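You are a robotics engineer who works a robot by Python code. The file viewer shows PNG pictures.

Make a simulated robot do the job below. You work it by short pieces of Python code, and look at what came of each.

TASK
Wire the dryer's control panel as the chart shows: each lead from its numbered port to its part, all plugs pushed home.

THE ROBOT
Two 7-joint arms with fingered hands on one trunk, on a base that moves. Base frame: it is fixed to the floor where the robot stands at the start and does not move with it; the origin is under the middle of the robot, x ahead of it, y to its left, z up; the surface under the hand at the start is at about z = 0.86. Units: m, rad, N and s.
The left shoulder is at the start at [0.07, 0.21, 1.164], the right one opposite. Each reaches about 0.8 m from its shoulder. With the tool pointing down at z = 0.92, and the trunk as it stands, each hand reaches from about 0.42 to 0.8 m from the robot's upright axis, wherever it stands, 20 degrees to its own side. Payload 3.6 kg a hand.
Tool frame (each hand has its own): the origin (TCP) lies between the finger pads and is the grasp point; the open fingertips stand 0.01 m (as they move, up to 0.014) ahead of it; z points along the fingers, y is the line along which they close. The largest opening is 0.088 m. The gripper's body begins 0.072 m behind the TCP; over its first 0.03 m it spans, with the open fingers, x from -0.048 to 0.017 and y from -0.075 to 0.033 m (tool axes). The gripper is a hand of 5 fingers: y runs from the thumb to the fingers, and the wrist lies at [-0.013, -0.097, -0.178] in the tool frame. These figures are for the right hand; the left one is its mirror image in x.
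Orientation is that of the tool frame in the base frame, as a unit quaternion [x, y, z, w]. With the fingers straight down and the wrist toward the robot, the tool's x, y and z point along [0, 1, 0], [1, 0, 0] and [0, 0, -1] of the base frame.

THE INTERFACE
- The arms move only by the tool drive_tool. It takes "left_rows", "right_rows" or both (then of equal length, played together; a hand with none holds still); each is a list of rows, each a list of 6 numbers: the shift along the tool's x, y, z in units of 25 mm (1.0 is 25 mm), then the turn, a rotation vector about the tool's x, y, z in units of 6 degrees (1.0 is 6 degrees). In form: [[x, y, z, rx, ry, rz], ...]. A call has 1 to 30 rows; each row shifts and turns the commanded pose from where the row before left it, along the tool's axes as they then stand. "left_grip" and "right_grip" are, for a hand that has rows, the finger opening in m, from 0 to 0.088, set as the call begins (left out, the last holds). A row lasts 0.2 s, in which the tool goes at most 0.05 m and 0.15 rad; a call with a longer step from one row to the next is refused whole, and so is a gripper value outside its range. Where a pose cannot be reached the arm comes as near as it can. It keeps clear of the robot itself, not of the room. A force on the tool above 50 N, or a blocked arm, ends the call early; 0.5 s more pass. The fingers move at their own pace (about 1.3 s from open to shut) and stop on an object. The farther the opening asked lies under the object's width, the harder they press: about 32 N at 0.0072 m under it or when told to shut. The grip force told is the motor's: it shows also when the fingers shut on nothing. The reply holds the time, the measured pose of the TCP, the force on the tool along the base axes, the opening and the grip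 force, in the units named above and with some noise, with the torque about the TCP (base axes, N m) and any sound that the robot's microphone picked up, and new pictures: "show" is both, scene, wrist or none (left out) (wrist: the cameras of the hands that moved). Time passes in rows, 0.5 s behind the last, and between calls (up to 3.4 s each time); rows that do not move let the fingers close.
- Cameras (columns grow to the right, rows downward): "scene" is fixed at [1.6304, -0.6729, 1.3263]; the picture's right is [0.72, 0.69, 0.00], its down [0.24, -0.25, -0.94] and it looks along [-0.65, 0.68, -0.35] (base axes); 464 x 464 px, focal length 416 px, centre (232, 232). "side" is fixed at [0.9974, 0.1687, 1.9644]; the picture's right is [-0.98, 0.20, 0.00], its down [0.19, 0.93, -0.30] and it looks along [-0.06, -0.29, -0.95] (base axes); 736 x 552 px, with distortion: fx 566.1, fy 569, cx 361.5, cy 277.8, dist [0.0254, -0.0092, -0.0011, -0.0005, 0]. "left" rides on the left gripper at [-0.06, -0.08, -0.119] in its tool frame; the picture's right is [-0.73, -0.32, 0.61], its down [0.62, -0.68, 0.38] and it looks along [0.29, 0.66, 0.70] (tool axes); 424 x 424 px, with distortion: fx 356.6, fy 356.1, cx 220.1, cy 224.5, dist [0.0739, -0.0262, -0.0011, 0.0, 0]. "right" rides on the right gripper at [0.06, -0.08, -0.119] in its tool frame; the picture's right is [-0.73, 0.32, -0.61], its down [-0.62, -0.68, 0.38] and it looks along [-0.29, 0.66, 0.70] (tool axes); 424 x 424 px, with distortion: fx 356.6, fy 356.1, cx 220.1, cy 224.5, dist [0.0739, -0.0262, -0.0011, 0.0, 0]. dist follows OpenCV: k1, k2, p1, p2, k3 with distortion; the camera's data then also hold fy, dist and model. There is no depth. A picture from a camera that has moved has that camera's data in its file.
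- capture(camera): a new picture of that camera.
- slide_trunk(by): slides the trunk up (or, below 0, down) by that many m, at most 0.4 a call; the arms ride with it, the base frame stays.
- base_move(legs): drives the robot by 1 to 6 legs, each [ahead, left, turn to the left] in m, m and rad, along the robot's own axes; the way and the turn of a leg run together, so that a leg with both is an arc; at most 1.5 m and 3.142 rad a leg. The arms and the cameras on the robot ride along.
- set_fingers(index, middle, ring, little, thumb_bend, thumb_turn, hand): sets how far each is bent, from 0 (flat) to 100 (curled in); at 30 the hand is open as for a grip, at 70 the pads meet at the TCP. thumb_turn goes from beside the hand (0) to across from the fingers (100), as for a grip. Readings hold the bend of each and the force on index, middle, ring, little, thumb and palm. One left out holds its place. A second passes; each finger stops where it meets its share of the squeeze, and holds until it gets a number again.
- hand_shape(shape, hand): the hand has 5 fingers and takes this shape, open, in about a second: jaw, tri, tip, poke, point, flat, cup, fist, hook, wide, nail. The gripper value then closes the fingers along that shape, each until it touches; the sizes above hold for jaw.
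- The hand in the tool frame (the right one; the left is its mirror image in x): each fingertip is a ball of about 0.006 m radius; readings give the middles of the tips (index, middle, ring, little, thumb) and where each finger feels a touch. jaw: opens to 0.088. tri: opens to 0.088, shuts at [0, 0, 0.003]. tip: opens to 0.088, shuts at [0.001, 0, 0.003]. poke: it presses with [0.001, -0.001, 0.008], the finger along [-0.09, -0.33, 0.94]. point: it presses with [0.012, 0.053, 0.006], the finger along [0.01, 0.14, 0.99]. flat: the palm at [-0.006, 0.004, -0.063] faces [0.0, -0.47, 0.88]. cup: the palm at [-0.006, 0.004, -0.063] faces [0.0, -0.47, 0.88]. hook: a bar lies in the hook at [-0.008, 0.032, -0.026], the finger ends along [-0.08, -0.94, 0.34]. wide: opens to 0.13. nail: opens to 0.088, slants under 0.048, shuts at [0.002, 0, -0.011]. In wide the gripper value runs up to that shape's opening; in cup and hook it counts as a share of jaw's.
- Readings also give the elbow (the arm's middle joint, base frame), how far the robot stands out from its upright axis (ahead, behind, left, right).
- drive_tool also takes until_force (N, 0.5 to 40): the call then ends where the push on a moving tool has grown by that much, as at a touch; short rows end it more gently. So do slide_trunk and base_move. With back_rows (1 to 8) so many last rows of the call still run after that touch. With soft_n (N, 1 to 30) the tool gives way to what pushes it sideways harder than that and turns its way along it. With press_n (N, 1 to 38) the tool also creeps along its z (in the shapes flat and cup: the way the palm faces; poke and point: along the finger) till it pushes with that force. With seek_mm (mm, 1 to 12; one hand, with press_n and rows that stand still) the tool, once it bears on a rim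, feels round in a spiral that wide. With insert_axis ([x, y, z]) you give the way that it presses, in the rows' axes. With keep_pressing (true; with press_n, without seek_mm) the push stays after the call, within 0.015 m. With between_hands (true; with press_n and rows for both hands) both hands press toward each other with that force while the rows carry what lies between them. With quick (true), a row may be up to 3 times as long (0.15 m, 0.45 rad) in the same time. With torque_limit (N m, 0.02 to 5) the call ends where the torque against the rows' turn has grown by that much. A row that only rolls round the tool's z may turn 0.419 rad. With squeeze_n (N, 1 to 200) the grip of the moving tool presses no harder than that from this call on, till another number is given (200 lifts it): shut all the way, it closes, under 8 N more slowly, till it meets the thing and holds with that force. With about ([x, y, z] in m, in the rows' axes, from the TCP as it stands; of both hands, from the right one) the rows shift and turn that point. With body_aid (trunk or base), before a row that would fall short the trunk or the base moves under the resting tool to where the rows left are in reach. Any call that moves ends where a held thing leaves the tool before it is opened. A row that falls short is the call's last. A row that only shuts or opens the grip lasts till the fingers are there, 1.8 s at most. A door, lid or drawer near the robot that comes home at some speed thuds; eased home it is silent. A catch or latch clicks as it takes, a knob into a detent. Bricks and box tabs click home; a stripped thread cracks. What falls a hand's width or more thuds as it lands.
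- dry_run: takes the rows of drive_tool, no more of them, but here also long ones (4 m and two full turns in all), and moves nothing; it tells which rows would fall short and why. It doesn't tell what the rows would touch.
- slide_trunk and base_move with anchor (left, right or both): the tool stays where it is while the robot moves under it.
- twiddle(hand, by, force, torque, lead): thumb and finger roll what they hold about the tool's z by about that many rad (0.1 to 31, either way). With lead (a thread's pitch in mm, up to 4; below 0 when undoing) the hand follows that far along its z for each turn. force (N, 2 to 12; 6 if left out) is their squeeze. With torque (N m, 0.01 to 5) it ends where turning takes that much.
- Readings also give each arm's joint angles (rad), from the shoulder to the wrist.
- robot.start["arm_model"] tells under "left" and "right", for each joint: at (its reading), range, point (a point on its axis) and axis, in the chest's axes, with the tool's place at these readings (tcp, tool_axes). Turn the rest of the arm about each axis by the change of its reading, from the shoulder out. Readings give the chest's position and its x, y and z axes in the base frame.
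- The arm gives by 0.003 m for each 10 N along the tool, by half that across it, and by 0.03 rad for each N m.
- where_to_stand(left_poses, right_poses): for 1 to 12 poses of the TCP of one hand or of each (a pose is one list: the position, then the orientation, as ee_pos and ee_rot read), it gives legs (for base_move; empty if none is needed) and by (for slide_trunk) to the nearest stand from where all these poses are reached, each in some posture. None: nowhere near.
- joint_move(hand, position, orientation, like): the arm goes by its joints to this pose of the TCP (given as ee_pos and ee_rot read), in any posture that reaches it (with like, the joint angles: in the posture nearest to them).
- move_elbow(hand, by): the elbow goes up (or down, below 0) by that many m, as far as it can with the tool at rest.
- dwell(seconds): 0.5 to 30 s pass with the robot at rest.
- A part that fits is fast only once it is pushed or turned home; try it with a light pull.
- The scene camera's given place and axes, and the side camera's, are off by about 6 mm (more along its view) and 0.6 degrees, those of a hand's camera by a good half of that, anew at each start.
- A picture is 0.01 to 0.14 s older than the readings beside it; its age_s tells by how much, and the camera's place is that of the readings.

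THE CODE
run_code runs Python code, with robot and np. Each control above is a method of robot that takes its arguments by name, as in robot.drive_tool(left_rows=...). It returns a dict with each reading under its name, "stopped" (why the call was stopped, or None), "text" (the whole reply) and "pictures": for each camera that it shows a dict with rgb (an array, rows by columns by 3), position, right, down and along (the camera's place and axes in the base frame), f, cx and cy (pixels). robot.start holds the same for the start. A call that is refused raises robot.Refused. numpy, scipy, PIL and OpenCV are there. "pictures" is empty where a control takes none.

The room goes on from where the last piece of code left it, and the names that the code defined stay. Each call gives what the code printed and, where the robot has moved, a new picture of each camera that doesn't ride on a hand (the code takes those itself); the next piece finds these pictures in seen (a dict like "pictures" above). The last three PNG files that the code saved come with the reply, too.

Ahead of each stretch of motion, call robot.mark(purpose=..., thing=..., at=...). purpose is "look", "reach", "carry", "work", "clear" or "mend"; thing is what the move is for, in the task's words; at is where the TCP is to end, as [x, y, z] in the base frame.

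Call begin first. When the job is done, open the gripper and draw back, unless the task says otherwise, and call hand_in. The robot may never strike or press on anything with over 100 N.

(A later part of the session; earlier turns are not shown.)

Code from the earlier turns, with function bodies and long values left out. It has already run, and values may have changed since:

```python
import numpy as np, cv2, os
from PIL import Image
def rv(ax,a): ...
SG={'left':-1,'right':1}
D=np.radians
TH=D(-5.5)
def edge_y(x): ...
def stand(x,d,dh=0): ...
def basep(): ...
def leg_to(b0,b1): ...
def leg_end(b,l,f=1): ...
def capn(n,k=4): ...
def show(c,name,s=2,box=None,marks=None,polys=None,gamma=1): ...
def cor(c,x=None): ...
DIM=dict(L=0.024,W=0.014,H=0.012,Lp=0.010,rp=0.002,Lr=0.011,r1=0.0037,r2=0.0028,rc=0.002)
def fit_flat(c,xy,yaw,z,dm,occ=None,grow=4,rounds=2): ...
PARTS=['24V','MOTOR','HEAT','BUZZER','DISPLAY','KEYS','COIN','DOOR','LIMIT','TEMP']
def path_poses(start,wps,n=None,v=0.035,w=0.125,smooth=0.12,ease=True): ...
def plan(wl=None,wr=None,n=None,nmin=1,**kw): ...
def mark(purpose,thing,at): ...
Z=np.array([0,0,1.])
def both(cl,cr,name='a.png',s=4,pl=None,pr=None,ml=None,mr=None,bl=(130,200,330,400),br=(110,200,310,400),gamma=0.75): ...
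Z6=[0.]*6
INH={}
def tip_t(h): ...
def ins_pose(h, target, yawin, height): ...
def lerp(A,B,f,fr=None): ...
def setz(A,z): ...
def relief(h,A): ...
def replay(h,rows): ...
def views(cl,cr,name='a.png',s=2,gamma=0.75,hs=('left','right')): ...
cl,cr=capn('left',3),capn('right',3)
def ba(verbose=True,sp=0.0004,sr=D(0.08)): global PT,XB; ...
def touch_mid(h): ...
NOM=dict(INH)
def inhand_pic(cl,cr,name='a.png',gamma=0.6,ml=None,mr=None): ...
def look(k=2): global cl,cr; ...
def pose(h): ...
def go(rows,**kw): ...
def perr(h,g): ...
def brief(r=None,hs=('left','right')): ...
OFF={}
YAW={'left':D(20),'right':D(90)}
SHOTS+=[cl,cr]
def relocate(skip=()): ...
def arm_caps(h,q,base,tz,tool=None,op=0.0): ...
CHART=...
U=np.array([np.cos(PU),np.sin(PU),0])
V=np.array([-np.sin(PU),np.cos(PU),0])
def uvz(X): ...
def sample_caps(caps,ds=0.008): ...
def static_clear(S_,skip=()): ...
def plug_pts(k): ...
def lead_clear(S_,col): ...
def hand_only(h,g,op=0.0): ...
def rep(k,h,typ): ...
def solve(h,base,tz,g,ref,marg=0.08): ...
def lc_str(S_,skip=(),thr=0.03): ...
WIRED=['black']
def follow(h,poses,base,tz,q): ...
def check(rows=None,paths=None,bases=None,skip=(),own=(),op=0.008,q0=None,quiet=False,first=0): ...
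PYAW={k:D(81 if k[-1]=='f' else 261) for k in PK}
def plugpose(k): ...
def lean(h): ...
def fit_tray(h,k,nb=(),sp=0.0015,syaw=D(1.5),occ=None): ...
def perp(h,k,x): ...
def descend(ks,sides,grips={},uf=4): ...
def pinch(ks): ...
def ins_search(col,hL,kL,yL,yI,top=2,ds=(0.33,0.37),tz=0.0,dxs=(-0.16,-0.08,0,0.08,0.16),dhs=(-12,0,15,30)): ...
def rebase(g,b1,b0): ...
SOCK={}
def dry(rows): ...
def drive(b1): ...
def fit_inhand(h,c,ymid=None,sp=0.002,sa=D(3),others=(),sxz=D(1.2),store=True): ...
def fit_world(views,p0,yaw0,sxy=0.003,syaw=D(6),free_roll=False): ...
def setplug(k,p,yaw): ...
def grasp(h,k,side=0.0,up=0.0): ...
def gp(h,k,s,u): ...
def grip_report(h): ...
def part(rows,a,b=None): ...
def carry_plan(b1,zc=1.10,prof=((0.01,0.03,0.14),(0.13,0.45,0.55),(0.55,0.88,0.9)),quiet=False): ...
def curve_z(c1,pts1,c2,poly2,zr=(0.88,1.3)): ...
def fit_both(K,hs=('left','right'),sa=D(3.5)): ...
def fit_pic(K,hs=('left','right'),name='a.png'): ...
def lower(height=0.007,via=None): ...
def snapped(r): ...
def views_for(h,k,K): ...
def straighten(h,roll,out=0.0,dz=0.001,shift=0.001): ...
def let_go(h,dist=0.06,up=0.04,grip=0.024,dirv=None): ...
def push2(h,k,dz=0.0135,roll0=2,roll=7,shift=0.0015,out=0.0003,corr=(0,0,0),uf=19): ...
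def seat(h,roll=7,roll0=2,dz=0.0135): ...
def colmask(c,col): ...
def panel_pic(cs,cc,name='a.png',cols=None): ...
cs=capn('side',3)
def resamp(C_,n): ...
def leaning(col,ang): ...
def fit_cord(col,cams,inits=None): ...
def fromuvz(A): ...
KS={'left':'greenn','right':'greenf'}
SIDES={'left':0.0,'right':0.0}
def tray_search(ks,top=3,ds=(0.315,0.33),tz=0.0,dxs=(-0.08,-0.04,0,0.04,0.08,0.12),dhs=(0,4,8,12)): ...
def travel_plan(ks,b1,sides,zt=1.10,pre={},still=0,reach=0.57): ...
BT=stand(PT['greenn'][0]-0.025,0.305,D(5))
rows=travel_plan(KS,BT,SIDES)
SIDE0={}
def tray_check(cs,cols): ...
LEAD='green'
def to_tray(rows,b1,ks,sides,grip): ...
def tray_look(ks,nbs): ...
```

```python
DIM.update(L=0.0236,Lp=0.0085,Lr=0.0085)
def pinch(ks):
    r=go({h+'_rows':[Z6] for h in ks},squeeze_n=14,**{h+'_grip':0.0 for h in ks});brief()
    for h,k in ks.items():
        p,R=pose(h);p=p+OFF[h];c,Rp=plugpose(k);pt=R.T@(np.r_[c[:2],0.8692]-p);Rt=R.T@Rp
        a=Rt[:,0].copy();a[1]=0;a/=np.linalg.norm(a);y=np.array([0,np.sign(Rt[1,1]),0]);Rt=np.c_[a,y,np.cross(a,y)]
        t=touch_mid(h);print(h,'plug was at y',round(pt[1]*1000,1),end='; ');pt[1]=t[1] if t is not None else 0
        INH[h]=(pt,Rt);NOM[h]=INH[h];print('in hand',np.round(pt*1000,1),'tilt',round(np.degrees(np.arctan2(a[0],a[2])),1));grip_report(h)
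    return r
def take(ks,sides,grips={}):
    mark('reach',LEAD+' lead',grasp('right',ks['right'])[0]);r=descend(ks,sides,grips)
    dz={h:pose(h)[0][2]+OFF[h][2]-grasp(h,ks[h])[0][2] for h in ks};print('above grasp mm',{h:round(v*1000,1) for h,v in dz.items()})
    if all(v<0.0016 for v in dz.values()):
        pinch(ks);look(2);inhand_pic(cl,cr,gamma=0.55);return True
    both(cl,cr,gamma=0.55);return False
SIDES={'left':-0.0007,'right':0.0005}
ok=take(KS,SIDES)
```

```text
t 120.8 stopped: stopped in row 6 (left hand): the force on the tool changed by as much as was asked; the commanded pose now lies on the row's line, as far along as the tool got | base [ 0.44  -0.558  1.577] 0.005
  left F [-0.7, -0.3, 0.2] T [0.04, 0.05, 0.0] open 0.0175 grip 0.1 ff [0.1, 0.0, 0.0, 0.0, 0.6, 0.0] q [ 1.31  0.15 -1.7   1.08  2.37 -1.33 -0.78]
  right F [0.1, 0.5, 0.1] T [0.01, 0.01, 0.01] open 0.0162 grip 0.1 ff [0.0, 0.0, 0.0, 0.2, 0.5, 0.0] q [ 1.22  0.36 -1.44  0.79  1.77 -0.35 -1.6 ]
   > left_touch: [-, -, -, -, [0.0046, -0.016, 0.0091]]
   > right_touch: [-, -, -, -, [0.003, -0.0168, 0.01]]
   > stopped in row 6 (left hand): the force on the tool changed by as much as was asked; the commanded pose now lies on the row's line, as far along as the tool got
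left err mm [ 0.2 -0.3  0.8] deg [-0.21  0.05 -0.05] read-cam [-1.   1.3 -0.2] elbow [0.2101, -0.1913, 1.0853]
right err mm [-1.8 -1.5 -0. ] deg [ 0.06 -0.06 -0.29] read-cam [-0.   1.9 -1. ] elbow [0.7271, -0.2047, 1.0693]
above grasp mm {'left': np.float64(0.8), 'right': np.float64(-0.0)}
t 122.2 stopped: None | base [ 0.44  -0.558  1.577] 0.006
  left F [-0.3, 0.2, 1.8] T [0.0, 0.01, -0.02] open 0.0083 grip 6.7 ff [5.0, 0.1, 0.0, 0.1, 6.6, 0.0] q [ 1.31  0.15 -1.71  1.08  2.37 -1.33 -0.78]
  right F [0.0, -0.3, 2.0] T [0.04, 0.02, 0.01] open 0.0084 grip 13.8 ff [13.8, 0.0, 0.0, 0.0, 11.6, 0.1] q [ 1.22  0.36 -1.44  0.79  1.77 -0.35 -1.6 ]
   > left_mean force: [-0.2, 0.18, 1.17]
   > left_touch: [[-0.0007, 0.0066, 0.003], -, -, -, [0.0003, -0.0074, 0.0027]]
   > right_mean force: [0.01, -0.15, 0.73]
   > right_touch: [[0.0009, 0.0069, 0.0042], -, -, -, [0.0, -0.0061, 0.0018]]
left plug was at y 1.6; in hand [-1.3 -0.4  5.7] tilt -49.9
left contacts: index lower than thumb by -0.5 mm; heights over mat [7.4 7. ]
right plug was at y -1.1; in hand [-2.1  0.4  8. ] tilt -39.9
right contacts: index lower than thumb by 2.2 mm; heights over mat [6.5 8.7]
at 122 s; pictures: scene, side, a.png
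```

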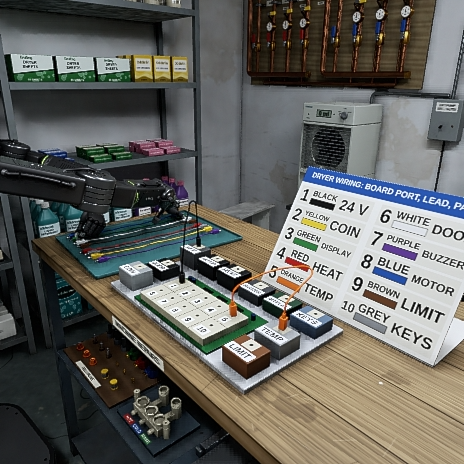

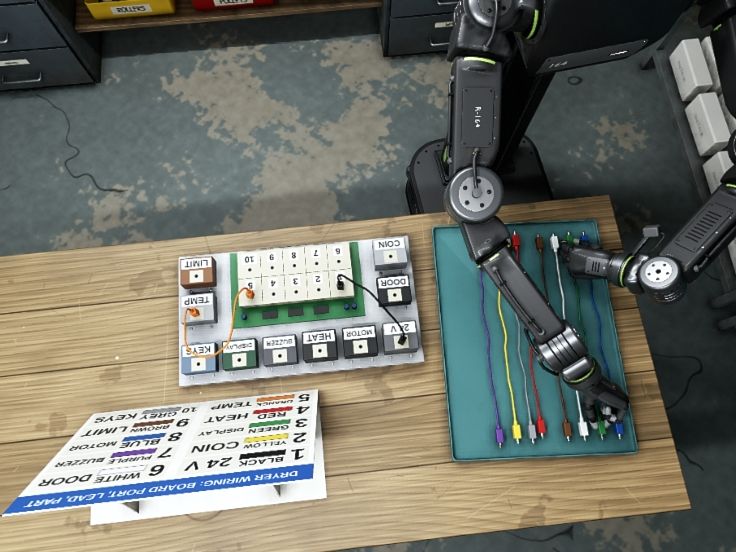

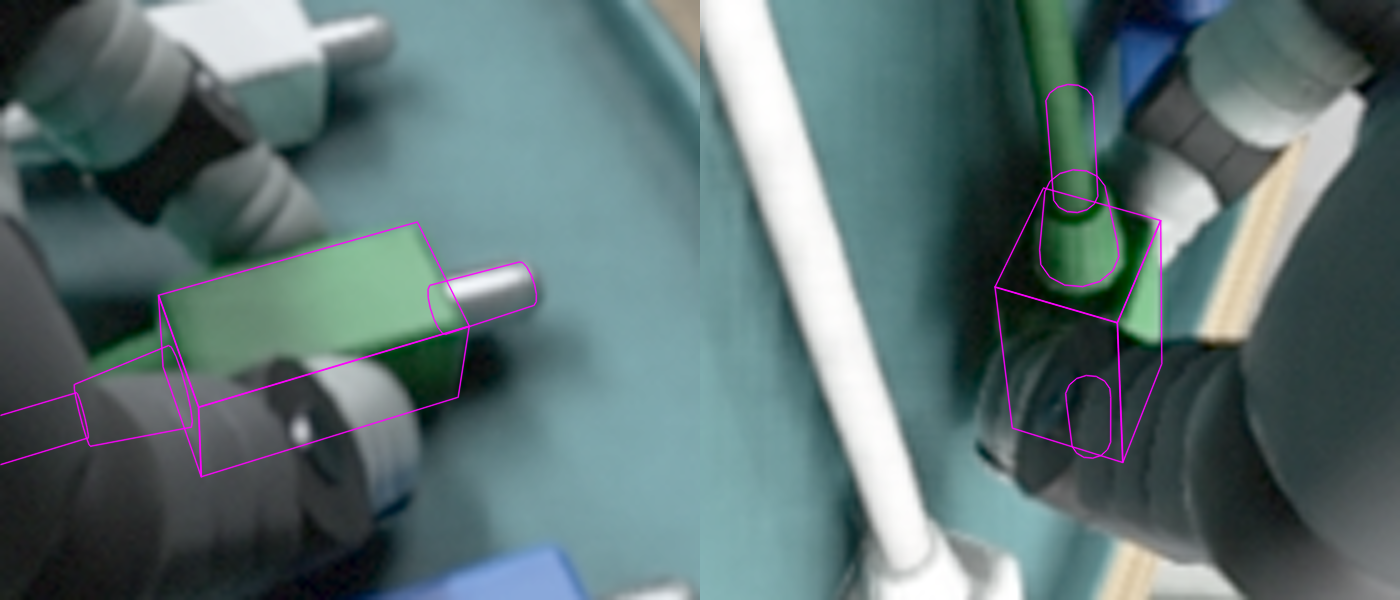

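```python
SOCK.update(left='3',right='DISPLAY');YAW.update(left=D(90),right=D(42))
def down_path(h,off,zc=1.10,zlow=0.012,n=14):
    g=ins_pose(h,PT[SOCK[h]],YAW[h],0.007);o=U*off[0]+V*off[1]
    return [setz((g[0]+o,g[1]),zc),(g[0]+o+Z*zlow,g[1]),g]
def dense(W,n=18): return path_poses(W[0],W[1:],n=n,ease=False)
def try_down(h,offs,b1):
    for off in offs:
        ps=dense(down_path(h,off));tz=basep()[1];q,_=solve(h,b1,tz,ps[0],'L' if INH[h][1][0,0]*SG[h]<0 else 'I');qs,es=follow(h,ps,b1,tz,q)
        SS=[sample_caps(arm_caps(h,q,b1,tz,g)+[(g[0]+g[1]@INH[h][0]+Z*0.02,g[0]+g[1]@tip_t(h)+Z*0.004,0.006,'plug')],0.01) for q,g in zip(qs,ps)]
        st=min(static_clear(S_,(SOCK[h] if SOCK[h] in PARTS else 'board',)) for S_ in SS);s=f'{h} off {off} ik {max(es)*1000:.0f} static {st[0]*1000:.0f}{st[1]}'
        for c in WIRED:
            v=[lead_clear(S_,c) for S_ in SS];i=int(np.argmin([x[1] for x in v]))
            if v[i][1]<0.012:s+=f' | arch{CHART[c][0]} {v[i][1]*1000:.0f}@{i}'
            if min(x[0] for x in v)<0.006:s+=f' PLUG{CHART[c][0]} {min(x[0] for x in v)*1000:.0f}'
        print(s)
bs=ins_search('green','right','DISPLAY',42,90,top=3,ds=(0.31,0.335,0.36),dhs=(8,15,24),dxs=(-0.08,0,0.08));B1=bs[0]
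try_down('right',[(0,0),(0,0.02),(0,0.035),(-0.015,0.035),(0.02,0.04)],B1);try_down('left',[(0,0)],B1)
```

```text
rL DISPLAY 42, lI 3 90: n27 mg 0.40 d0.36 dx0.08 dh15 [ 1.173 -0.68   1.737] hands 144 st 18KEYS 23plate | L  | I 
rL DISPLAY 42, lI 3 90: n27 mg 0.40 d0.335 dx0.08 dh15 [ 1.175 -0.655  1.737] hands 144 st 18KEYS 23plate | L  | I 
rL DISPLAY 42, lI 3 90: n27 mg 0.44 d0.31 dx0.08 dh24 [ 1.177 -0.631  1.894] hands 144 st 18KEYS 23plate | L  | I 
right off (0, 0) ik 0 static 31plate | arch5 -13@16
right off (0, 0.02) ik 0 static 31plate | arch5 -8@13
right off (0, 0.035) ik 0 static 23chart | arch5 -8@17
right off (-0.015, 0.035) ik 0 static 23chart | arch5 -8@17
right off (0.02, 0.04) ik 0 static 19chart | arch5 -8@17
left off (0, 0) ik 0 static 26plate
at 122 s; pictures: none, as the robot has not moved
```

```python
OFFS={'left':(0,0),'right':(0,0)}
def carry_plan(b1,zc=1.10,prof=((0.005,0.03,0.13),(0.12,0.45,0.55),(0.55,0.88,0.9))):
    b0=basep()[0];W={};DP={}
    for h in('left','right'):
        DP[h]=down_path(h,OFFS[h],zc);t=rebase(DP[h][0],b1,b0);A=pose(h)
        W[h]=[setz(lerp(A,t,a,b),A[0][2]+(zc-A[0][2])*c) for a,b,c in prof]+[t]
    rows=plan(W['left'],W['right'],v=0.03);print('-- lift');q=check(rows,op=0,first=2)
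    PL,PR=replay('left',rows),replay('right',rows)
    print('cord',np.round([np.linalg.norm(relief('left',a)-relief('right',b)) for a,b in zip(PL,PR)],3)[::2],'angle',np.round([np.degrees(np.arcsin(-(a[1]@INH['left'][1][:,0])[2].clip(-1,1))) for a in PL])[::2])
    leg=leg_to(b0,b1);bs=[leg_end(b0,leg,f) for f in np.linspace(0,1,14)]
    print('-- drive',np.round(leg,3),'least edge distance',round(min((edge_y(b[0])-b[1])*np.cos(TH) for b in bs),3));q=check(paths={h:[rebase(W[h][-1],b0,b) for b in bs] for h in W},bases=bs,op=0,q0=q)
    print('-- down');check(paths={h:dense(DP[h],12)+[ins_pose(h,PT[SOCK[h]],YAW[h],-0.01)] for h in W},bases=[b1]*13,op=0,q0=q,own=tuple(SOCK.values())+('board',))
    x=dry(plan(*[W[h]+[rebase(ins_pose(h,PT[SOCK[h]],YAW[h],-0.01),b1,b0)] for h in('left','right')],v=0.04,w=0.14,ease=False));return rows,x is not None and 'every row is in reach' in x['text']
def carry(rows,b1):
    mark('carry',LEAD+' lead',ins_pose('right',PT[SOCK['right']],YAW['right'],0.008)[0])
    r=go(rows,squeeze_n=200,left_grip=0.0,right_grip=0.0);brief()
    if r['stopped'] is None and min(r['left_grip_force'],r['right_grip_force'])>5:
        r=drive(b1);K=relocate();fit_both(K);inhand_pic(cl,cr);return K
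    inhand_pic(cl,cr)
OFFS.update(right=(0,0.03),left=(0,0))
rows,ok=carry_plan(B1)
```

```text
-- lift
left: ik 0 static 46 table/thumb@2
right: ik 0 static 46 table/thumb@2 
hands 125@1
cord [0.327 0.321 0.314 0.308 0.295 0.273 0.253 0.228 0.193] angle [ 1. 10. 22. 35. 47. 59. 72. 82. 89.]
-- drive [-0.185 -0.721  0.16 ] least edge distance 0.308
left: ik 0 static 182 COIN/thumb@10
right: ik 0 static 99 chart/palm@9 
hands 171@0
-- down
left: ik 0 static 27 plate/index@12
right: ik 0 static 25 KEYS/curl@12 | arch5 -8@11 
hands 148@11
dry 18 rows: every row is in reach
at 122 s; pictures: scene, side
```

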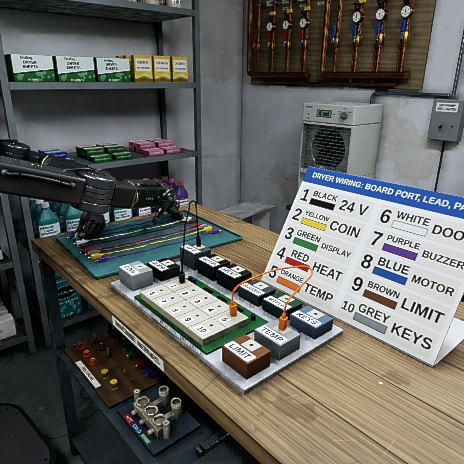

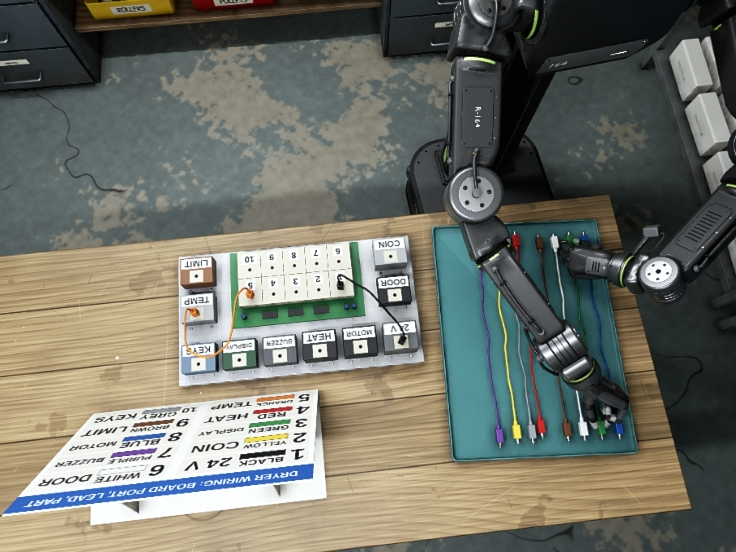

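```python
PROF=((0.008,0.03,0.13),(0.22,0.45,0.55),(0.65,0.88,0.9))
rows,ok=carry_plan(B1,prof=PROF)
if ok:K=carry(rows,B1)
```

```text
-- lift
left: ik 0 static 47 table/thumb@2
right: ik 0 static 48 table/thumb@2 
hands 122@2
cord [0.326 0.316 0.302 0.289 0.271 0.249 0.231 0.203 0.19 ] angle [ 1. 10. 23. 36. 49. 61. 74. 85. 90.]
-- drive [-0.185 -0.721  0.16 ] least edge distance 0.308
left: ik 0 static 182 COIN/thumb@10
right: ik 0 static 99 chart/palm@9 
hands 171@0
-- down
left: ik 0 static 27 plate/index@12
right: ik 0 static 25 KEYS/curl@12 | arch5 -8@11 
hands 148@11
dry 18 rows: every row is in reach
t 126.3 stopped: None | base [ 0.438 -0.558  1.577] 0.007
  left F [0.0, -0.2, -0.4] T [0.02, -0.01, 0.0] open 0.0072 grip 14.8 ff [13.1, 0.1, 0.0, 0.0, 13.0, 0.0] q [ 1.79  0.79 -1.65  1.99  1.49 -0.56 -0.82]
  right F [0.3, -0.2, -0.2] T [-0.01, -0.02, 0.0] open 0.0073 grip 32.2 ff [26.2, 0.0, 0.1, 0.0, 26.2, 0.0] q [ 1.6   0.58 -1.4   0.92  2.18 -1.14  0.  ]
   > left_touch: [[-0.0005, 0.0064, 0.0031], -, -, -, [0.0001, -0.0064, 0.0022]]
   > right_touch: [[0.0003, 0.0083, 0.0029], -, -, -, [0.002, -0.0039, 0.0014]]
t 130.5 stopped: stopped in leg 1: the held thing left the tool; the commanded pose is now the measured one | base [ 1.008 -0.66   1.7  ] 0.007
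  left F [0.0, -0.3, 0.4] T [0.0, -0.01, -0.01] open 0.0072 grip 14.3 ff [13.1, 0.1, 0.1, 0.0, 13.1, 0.0] q [ 1.79  0.78 -1.65  1.99  1.49 -0.56 -0.81]
  right F [-0.2, 0.1, 0.2] T [0.02, 0.0, 0.01] open 0.0 grip 32.2 ff [0.0, 0.1, 0.1, 0.0, 0.0, 0.0] q [ 1.6   0.59 -1.4   0.92  2.18 -1.14  0.  ]
   > left_touch: [[-0.0011, 0.0065, 0.0029], -, -, -, [-0.0016, -0.0068, 0.0018]]
   > stopped in leg 1: the held thing left the tool; the commanded pose is now the measured one
38 left 3:[ 1.6 -1. ] q0.89; 4:[ 1.4 -0.8] q0.88; KEYS:[ 1.3 -0.3] q0.80; DISPLAY:[ 1.3 -0.7] q0.79; BUZZER:[ 1.5 -0.9] q0.64 X; HEAT:[ 1.9 -0.8] q0.85
39 right MOTOR:[-1.2  1.5] q0.36 X; DOOR:[-1.6  0.9] q0.91
left true-minus-assumed TCP mm [0.1 0.4 1.1] res 0.4
right true-minus-assumed TCP mm [-0.1  1.  -0. ] res 0.1
1 view left dx mm [0.6 0.2 0.1] rot [0.4 1.6 0.1] score 377 mid [-0.6  0.1  5.8] tip [-15.7  -0.   19.4] tilt -48.2
2 views touch? None
right dx mm [-2.2  0.2 -1.8] rot [0.3 2.6 1.1] score 230 mid [-4.1  0.1  6.3] tip [-16.4  -0.2  22.4] tilt -37.3
at 131 s; pictures: scene, side, a.png
```

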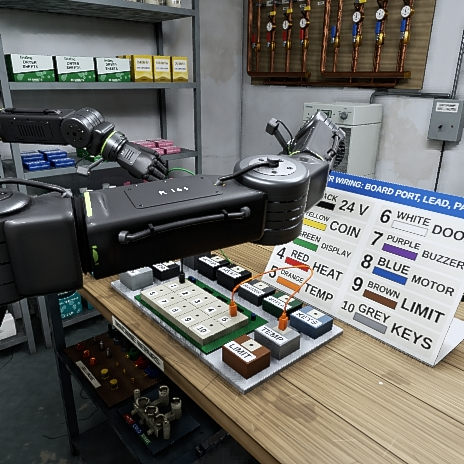

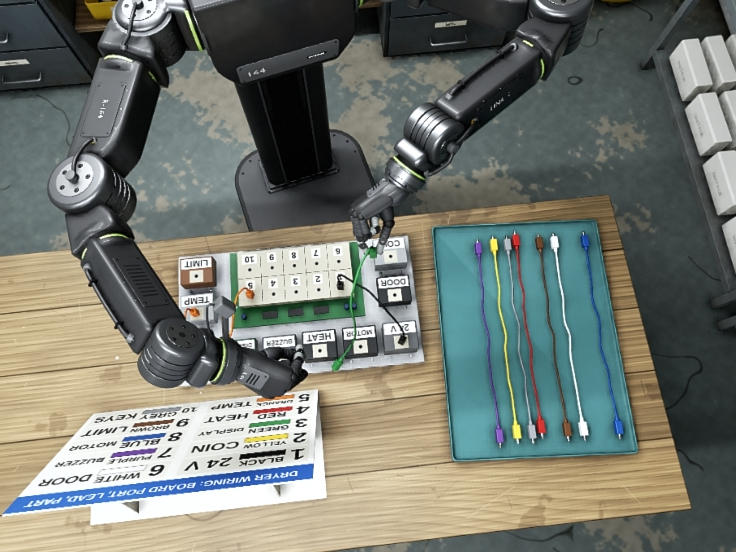

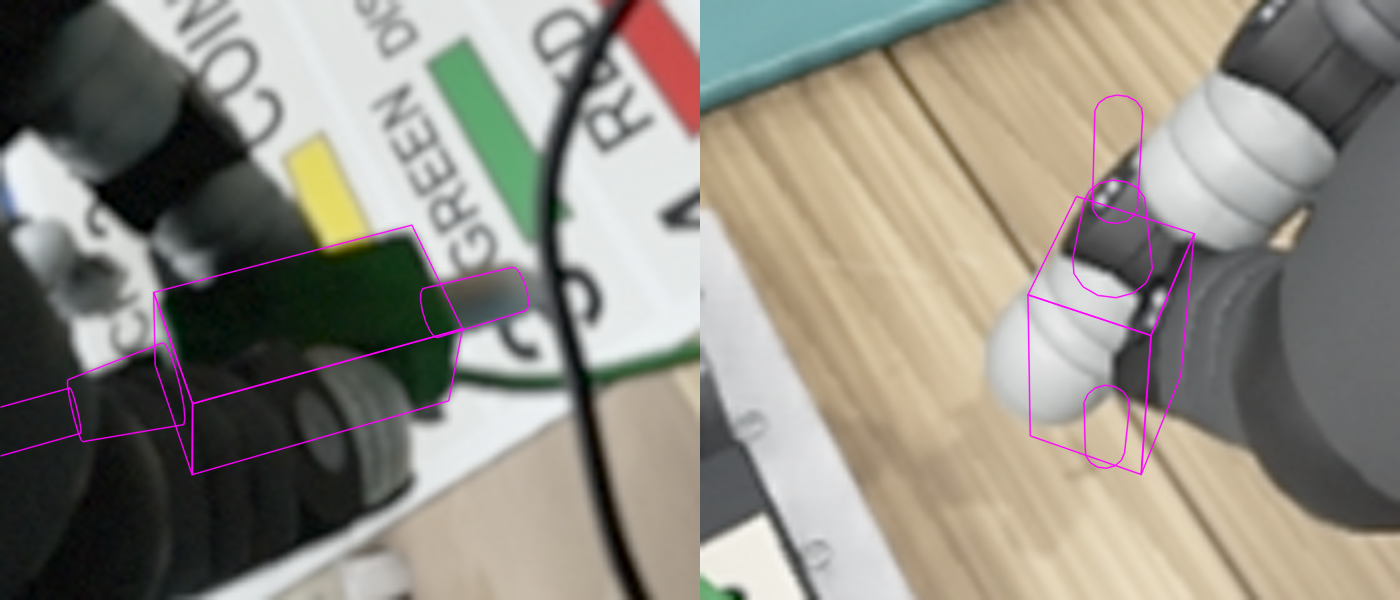

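```python
INH.pop('right');look(3);cs=capn('side',3);cc=capn('scene',3)
a=show(cs,None,5,(270,220,430,390),gamma=0.7);b=show(cl,None,2,gamma=0.7)
Image.fromarray(np.hstack([a[:848],b])).save('a.png');show(cr,'b.png',2,gamma=0.7)
print(uvz(pose('left')[0]),uvz(pose('right')[0]))
```

```text
[-0.1467  0.0566  1.1017] [-0.0228  0.2109  1.0995]
at 131 s; pictures: a.png, b.png
```

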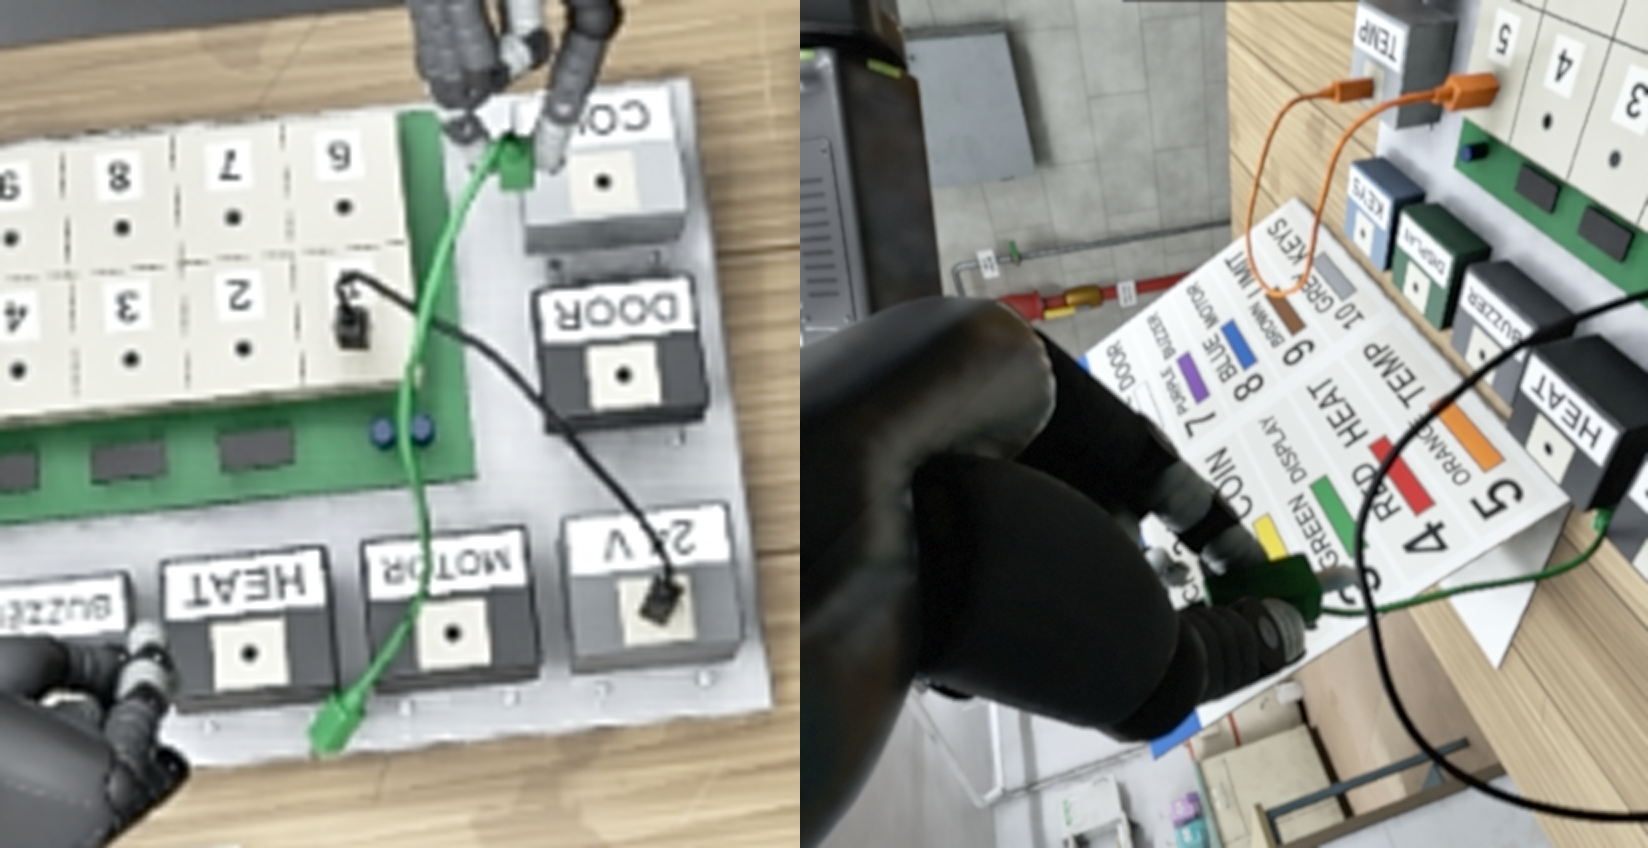

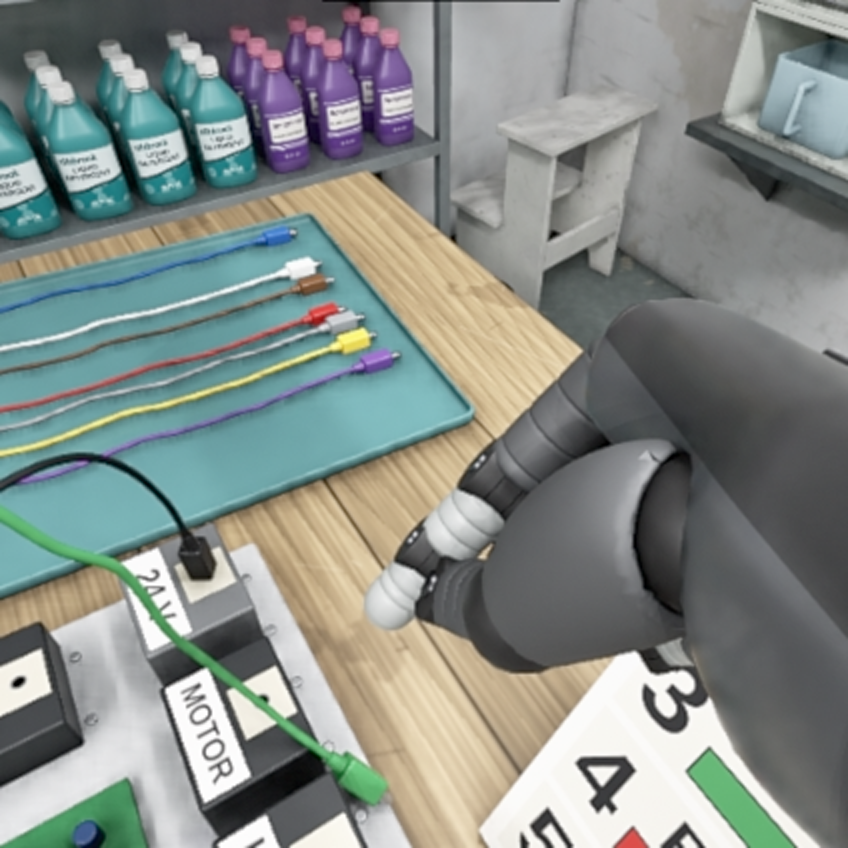

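```python
import inspect
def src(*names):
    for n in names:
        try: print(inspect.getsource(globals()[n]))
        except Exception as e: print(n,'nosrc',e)
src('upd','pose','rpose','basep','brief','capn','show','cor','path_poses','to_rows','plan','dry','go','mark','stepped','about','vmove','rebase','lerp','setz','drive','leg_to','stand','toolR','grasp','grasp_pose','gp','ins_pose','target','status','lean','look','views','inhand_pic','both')
```

```text
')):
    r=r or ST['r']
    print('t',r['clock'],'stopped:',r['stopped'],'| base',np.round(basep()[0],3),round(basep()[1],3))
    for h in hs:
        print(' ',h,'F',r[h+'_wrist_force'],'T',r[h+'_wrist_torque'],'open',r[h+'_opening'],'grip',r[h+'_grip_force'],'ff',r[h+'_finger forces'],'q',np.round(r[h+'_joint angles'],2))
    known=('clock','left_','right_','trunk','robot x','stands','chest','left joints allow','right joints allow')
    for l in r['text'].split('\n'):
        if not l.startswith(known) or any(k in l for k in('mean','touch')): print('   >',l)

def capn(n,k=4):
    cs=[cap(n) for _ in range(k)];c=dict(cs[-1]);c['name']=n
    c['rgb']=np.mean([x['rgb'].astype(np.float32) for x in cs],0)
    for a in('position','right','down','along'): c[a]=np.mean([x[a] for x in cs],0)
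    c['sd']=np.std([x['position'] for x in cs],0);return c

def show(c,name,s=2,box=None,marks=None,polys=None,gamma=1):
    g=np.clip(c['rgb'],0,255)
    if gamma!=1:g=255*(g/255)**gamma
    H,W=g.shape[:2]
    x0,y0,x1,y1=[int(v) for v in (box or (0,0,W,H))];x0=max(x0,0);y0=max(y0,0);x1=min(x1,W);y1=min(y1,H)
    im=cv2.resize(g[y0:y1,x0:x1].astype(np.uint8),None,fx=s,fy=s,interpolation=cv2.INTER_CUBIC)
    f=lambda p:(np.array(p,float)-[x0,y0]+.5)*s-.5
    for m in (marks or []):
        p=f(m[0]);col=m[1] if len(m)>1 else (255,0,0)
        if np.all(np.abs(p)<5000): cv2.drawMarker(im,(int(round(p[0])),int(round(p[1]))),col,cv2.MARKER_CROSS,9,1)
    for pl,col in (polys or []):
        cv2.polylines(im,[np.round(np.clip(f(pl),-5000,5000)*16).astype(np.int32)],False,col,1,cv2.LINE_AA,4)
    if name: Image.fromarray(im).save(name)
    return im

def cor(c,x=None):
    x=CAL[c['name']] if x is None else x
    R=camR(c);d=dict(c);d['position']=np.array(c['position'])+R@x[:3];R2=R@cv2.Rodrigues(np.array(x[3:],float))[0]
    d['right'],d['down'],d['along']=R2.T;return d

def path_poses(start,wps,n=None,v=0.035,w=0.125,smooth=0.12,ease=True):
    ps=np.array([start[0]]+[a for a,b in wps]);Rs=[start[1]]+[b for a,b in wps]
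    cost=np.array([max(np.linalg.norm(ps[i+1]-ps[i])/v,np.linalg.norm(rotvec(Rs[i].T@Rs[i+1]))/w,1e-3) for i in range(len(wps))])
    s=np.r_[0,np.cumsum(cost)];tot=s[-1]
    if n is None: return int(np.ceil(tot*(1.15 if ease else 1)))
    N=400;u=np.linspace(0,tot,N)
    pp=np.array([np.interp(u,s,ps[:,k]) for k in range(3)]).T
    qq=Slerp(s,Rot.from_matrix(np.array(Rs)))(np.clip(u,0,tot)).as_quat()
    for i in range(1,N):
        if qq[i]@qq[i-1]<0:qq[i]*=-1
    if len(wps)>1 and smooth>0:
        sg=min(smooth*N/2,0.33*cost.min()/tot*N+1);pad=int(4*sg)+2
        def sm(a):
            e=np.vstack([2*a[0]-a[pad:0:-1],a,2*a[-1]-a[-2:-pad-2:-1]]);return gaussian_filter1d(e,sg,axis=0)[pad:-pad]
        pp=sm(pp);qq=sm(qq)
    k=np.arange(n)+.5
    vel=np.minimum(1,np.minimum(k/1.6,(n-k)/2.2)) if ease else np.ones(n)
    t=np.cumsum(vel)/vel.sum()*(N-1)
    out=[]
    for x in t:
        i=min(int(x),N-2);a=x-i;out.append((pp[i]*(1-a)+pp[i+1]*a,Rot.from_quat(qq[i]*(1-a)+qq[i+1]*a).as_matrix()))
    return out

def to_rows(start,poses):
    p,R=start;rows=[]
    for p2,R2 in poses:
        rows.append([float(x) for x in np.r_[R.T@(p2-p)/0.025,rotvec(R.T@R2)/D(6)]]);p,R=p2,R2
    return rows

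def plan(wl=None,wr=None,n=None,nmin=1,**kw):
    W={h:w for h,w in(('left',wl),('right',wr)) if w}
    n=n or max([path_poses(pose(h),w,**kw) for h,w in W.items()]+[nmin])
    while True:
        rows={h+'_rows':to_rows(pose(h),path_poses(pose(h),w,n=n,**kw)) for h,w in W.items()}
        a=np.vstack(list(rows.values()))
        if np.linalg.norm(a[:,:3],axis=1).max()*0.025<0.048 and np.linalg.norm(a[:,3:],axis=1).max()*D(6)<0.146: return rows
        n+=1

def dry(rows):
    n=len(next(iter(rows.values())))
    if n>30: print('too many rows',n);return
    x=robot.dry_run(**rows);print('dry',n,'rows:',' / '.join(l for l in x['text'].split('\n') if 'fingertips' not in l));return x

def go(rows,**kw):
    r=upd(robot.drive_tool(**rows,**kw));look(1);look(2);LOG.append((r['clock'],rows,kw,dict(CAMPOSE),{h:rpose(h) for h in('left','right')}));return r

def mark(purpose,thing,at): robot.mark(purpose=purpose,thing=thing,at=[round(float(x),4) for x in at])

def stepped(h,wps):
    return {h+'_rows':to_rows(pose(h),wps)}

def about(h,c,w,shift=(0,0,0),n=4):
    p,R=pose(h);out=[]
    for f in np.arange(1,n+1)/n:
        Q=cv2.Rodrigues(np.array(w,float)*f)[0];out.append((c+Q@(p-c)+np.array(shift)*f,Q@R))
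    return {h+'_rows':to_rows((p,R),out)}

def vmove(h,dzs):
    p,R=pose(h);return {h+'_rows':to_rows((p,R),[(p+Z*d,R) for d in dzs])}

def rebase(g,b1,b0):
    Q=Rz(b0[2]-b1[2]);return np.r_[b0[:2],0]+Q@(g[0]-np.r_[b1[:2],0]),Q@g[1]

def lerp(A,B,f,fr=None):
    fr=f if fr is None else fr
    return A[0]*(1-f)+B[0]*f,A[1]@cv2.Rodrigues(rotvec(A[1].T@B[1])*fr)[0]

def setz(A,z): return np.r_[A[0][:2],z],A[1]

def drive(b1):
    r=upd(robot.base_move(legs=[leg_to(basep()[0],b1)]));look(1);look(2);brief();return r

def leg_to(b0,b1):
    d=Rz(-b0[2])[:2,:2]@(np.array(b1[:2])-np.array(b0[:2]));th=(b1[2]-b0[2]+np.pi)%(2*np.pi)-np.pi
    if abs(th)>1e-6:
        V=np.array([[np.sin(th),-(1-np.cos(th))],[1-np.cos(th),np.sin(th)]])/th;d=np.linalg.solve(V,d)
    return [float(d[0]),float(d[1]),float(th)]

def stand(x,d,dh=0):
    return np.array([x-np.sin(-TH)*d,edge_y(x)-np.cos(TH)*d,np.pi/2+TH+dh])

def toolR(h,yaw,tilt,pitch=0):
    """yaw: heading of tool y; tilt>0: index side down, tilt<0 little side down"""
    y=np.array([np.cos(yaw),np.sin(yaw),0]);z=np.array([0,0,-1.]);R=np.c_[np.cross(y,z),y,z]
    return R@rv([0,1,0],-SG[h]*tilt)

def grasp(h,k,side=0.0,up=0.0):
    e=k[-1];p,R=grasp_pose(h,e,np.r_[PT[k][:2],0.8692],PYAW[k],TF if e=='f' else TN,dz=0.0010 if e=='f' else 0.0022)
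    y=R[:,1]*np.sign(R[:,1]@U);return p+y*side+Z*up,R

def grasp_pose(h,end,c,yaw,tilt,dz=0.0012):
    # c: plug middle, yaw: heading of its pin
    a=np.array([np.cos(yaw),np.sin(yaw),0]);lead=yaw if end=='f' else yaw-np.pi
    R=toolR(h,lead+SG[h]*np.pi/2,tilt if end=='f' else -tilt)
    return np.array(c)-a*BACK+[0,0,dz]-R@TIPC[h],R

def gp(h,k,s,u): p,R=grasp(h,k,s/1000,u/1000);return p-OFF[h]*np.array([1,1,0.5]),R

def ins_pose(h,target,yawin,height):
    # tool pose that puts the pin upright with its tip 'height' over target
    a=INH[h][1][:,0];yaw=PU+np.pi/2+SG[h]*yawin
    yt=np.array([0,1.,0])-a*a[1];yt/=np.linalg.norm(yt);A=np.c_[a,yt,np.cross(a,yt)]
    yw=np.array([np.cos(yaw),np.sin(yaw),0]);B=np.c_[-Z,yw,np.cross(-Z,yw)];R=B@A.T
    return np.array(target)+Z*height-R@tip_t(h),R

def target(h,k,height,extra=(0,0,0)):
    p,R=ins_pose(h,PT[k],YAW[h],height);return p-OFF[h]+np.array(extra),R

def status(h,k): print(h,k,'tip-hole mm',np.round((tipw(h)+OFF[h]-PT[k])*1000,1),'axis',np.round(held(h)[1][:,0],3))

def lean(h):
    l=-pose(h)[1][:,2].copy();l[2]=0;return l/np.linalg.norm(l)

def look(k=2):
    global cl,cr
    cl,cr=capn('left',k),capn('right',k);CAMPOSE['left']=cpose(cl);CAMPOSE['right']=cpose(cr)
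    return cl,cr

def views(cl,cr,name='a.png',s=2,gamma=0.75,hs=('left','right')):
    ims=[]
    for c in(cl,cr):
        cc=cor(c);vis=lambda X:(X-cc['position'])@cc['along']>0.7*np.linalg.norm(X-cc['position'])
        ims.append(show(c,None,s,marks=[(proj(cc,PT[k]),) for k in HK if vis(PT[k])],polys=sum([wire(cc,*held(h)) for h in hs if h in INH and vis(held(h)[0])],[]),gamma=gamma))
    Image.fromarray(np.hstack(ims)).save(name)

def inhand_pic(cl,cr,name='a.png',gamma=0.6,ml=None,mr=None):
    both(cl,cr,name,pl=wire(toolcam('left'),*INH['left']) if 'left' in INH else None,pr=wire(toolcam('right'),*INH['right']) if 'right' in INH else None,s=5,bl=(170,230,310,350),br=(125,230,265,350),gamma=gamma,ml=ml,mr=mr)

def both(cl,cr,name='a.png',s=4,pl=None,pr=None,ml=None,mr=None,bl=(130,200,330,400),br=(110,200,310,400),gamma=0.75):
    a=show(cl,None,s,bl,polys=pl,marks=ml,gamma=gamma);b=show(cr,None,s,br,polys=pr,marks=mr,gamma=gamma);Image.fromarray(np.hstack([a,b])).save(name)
at 131 s; pictures: none, as the robot has not moved
```

```python
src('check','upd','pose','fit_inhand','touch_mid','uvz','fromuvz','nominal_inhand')
cs=capn('side',4);cc=capn('scene',4);look(3)
show(cs,'a.png',s=2,gamma=0.8)
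show(cc,'b.png',s=3,gamma=0.8)
views(cl,cr,'c.png')
brief()
```

```text
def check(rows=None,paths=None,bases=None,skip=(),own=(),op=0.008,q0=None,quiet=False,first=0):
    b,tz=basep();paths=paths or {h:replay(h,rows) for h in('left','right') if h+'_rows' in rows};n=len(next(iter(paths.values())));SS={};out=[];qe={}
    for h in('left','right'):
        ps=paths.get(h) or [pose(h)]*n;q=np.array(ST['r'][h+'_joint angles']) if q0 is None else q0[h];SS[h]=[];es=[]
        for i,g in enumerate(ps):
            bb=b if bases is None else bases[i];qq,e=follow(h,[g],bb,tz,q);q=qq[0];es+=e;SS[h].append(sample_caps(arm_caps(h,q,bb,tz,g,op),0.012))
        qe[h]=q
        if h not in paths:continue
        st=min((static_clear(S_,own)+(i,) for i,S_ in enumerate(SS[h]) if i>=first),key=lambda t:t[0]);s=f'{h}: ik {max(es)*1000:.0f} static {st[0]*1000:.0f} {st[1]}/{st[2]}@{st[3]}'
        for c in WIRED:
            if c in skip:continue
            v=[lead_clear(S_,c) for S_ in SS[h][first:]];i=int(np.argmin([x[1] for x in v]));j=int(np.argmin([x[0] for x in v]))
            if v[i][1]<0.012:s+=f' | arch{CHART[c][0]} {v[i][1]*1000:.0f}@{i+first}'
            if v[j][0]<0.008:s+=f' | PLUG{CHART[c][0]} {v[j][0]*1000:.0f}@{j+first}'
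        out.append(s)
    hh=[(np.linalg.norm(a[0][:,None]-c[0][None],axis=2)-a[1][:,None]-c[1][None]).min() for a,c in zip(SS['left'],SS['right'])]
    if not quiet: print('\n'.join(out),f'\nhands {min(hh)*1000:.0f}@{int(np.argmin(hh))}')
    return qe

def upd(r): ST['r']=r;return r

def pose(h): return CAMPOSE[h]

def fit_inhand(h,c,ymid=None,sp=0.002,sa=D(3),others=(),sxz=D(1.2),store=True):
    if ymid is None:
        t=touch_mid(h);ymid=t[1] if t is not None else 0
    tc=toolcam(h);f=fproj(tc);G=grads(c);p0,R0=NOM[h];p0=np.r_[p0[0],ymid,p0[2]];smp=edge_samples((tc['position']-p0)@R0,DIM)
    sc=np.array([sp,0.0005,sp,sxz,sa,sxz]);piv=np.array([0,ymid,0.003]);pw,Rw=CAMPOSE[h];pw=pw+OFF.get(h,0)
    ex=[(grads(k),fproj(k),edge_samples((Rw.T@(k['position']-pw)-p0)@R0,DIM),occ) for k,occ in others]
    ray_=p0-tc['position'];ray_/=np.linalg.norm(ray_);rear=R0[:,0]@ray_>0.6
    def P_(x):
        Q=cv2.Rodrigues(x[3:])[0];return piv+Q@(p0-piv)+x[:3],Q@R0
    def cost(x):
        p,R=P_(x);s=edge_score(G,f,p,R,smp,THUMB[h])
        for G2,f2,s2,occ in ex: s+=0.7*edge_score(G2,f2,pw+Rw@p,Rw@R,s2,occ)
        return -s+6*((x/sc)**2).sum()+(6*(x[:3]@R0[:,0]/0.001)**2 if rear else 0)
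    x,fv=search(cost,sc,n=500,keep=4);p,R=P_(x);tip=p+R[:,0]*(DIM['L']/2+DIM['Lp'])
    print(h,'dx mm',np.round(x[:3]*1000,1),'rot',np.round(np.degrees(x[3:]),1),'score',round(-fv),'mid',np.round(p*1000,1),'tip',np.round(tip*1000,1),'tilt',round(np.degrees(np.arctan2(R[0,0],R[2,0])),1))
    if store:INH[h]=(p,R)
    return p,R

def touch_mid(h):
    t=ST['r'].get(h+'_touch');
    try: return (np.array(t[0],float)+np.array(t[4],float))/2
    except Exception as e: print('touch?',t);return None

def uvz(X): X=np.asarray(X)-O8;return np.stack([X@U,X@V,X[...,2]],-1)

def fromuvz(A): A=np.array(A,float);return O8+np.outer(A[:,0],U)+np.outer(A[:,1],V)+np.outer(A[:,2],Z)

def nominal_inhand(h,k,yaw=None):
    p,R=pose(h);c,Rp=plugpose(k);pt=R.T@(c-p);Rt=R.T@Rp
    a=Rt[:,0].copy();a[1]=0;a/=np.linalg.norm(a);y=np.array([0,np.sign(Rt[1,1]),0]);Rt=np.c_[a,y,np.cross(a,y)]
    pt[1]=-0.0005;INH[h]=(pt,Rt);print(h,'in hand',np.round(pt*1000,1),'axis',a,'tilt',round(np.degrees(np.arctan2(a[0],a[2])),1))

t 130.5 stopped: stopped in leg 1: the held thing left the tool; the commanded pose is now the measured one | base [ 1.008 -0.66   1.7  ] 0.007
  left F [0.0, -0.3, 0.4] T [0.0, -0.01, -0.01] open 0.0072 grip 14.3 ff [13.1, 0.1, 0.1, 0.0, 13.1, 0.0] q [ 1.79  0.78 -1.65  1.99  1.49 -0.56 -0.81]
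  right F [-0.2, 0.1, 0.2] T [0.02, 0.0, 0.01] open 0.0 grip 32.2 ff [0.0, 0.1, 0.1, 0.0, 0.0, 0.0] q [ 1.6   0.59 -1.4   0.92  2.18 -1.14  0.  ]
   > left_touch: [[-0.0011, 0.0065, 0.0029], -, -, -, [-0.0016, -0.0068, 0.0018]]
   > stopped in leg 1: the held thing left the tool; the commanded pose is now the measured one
at 131 s; pictures: a.png, b.png, c.png
```

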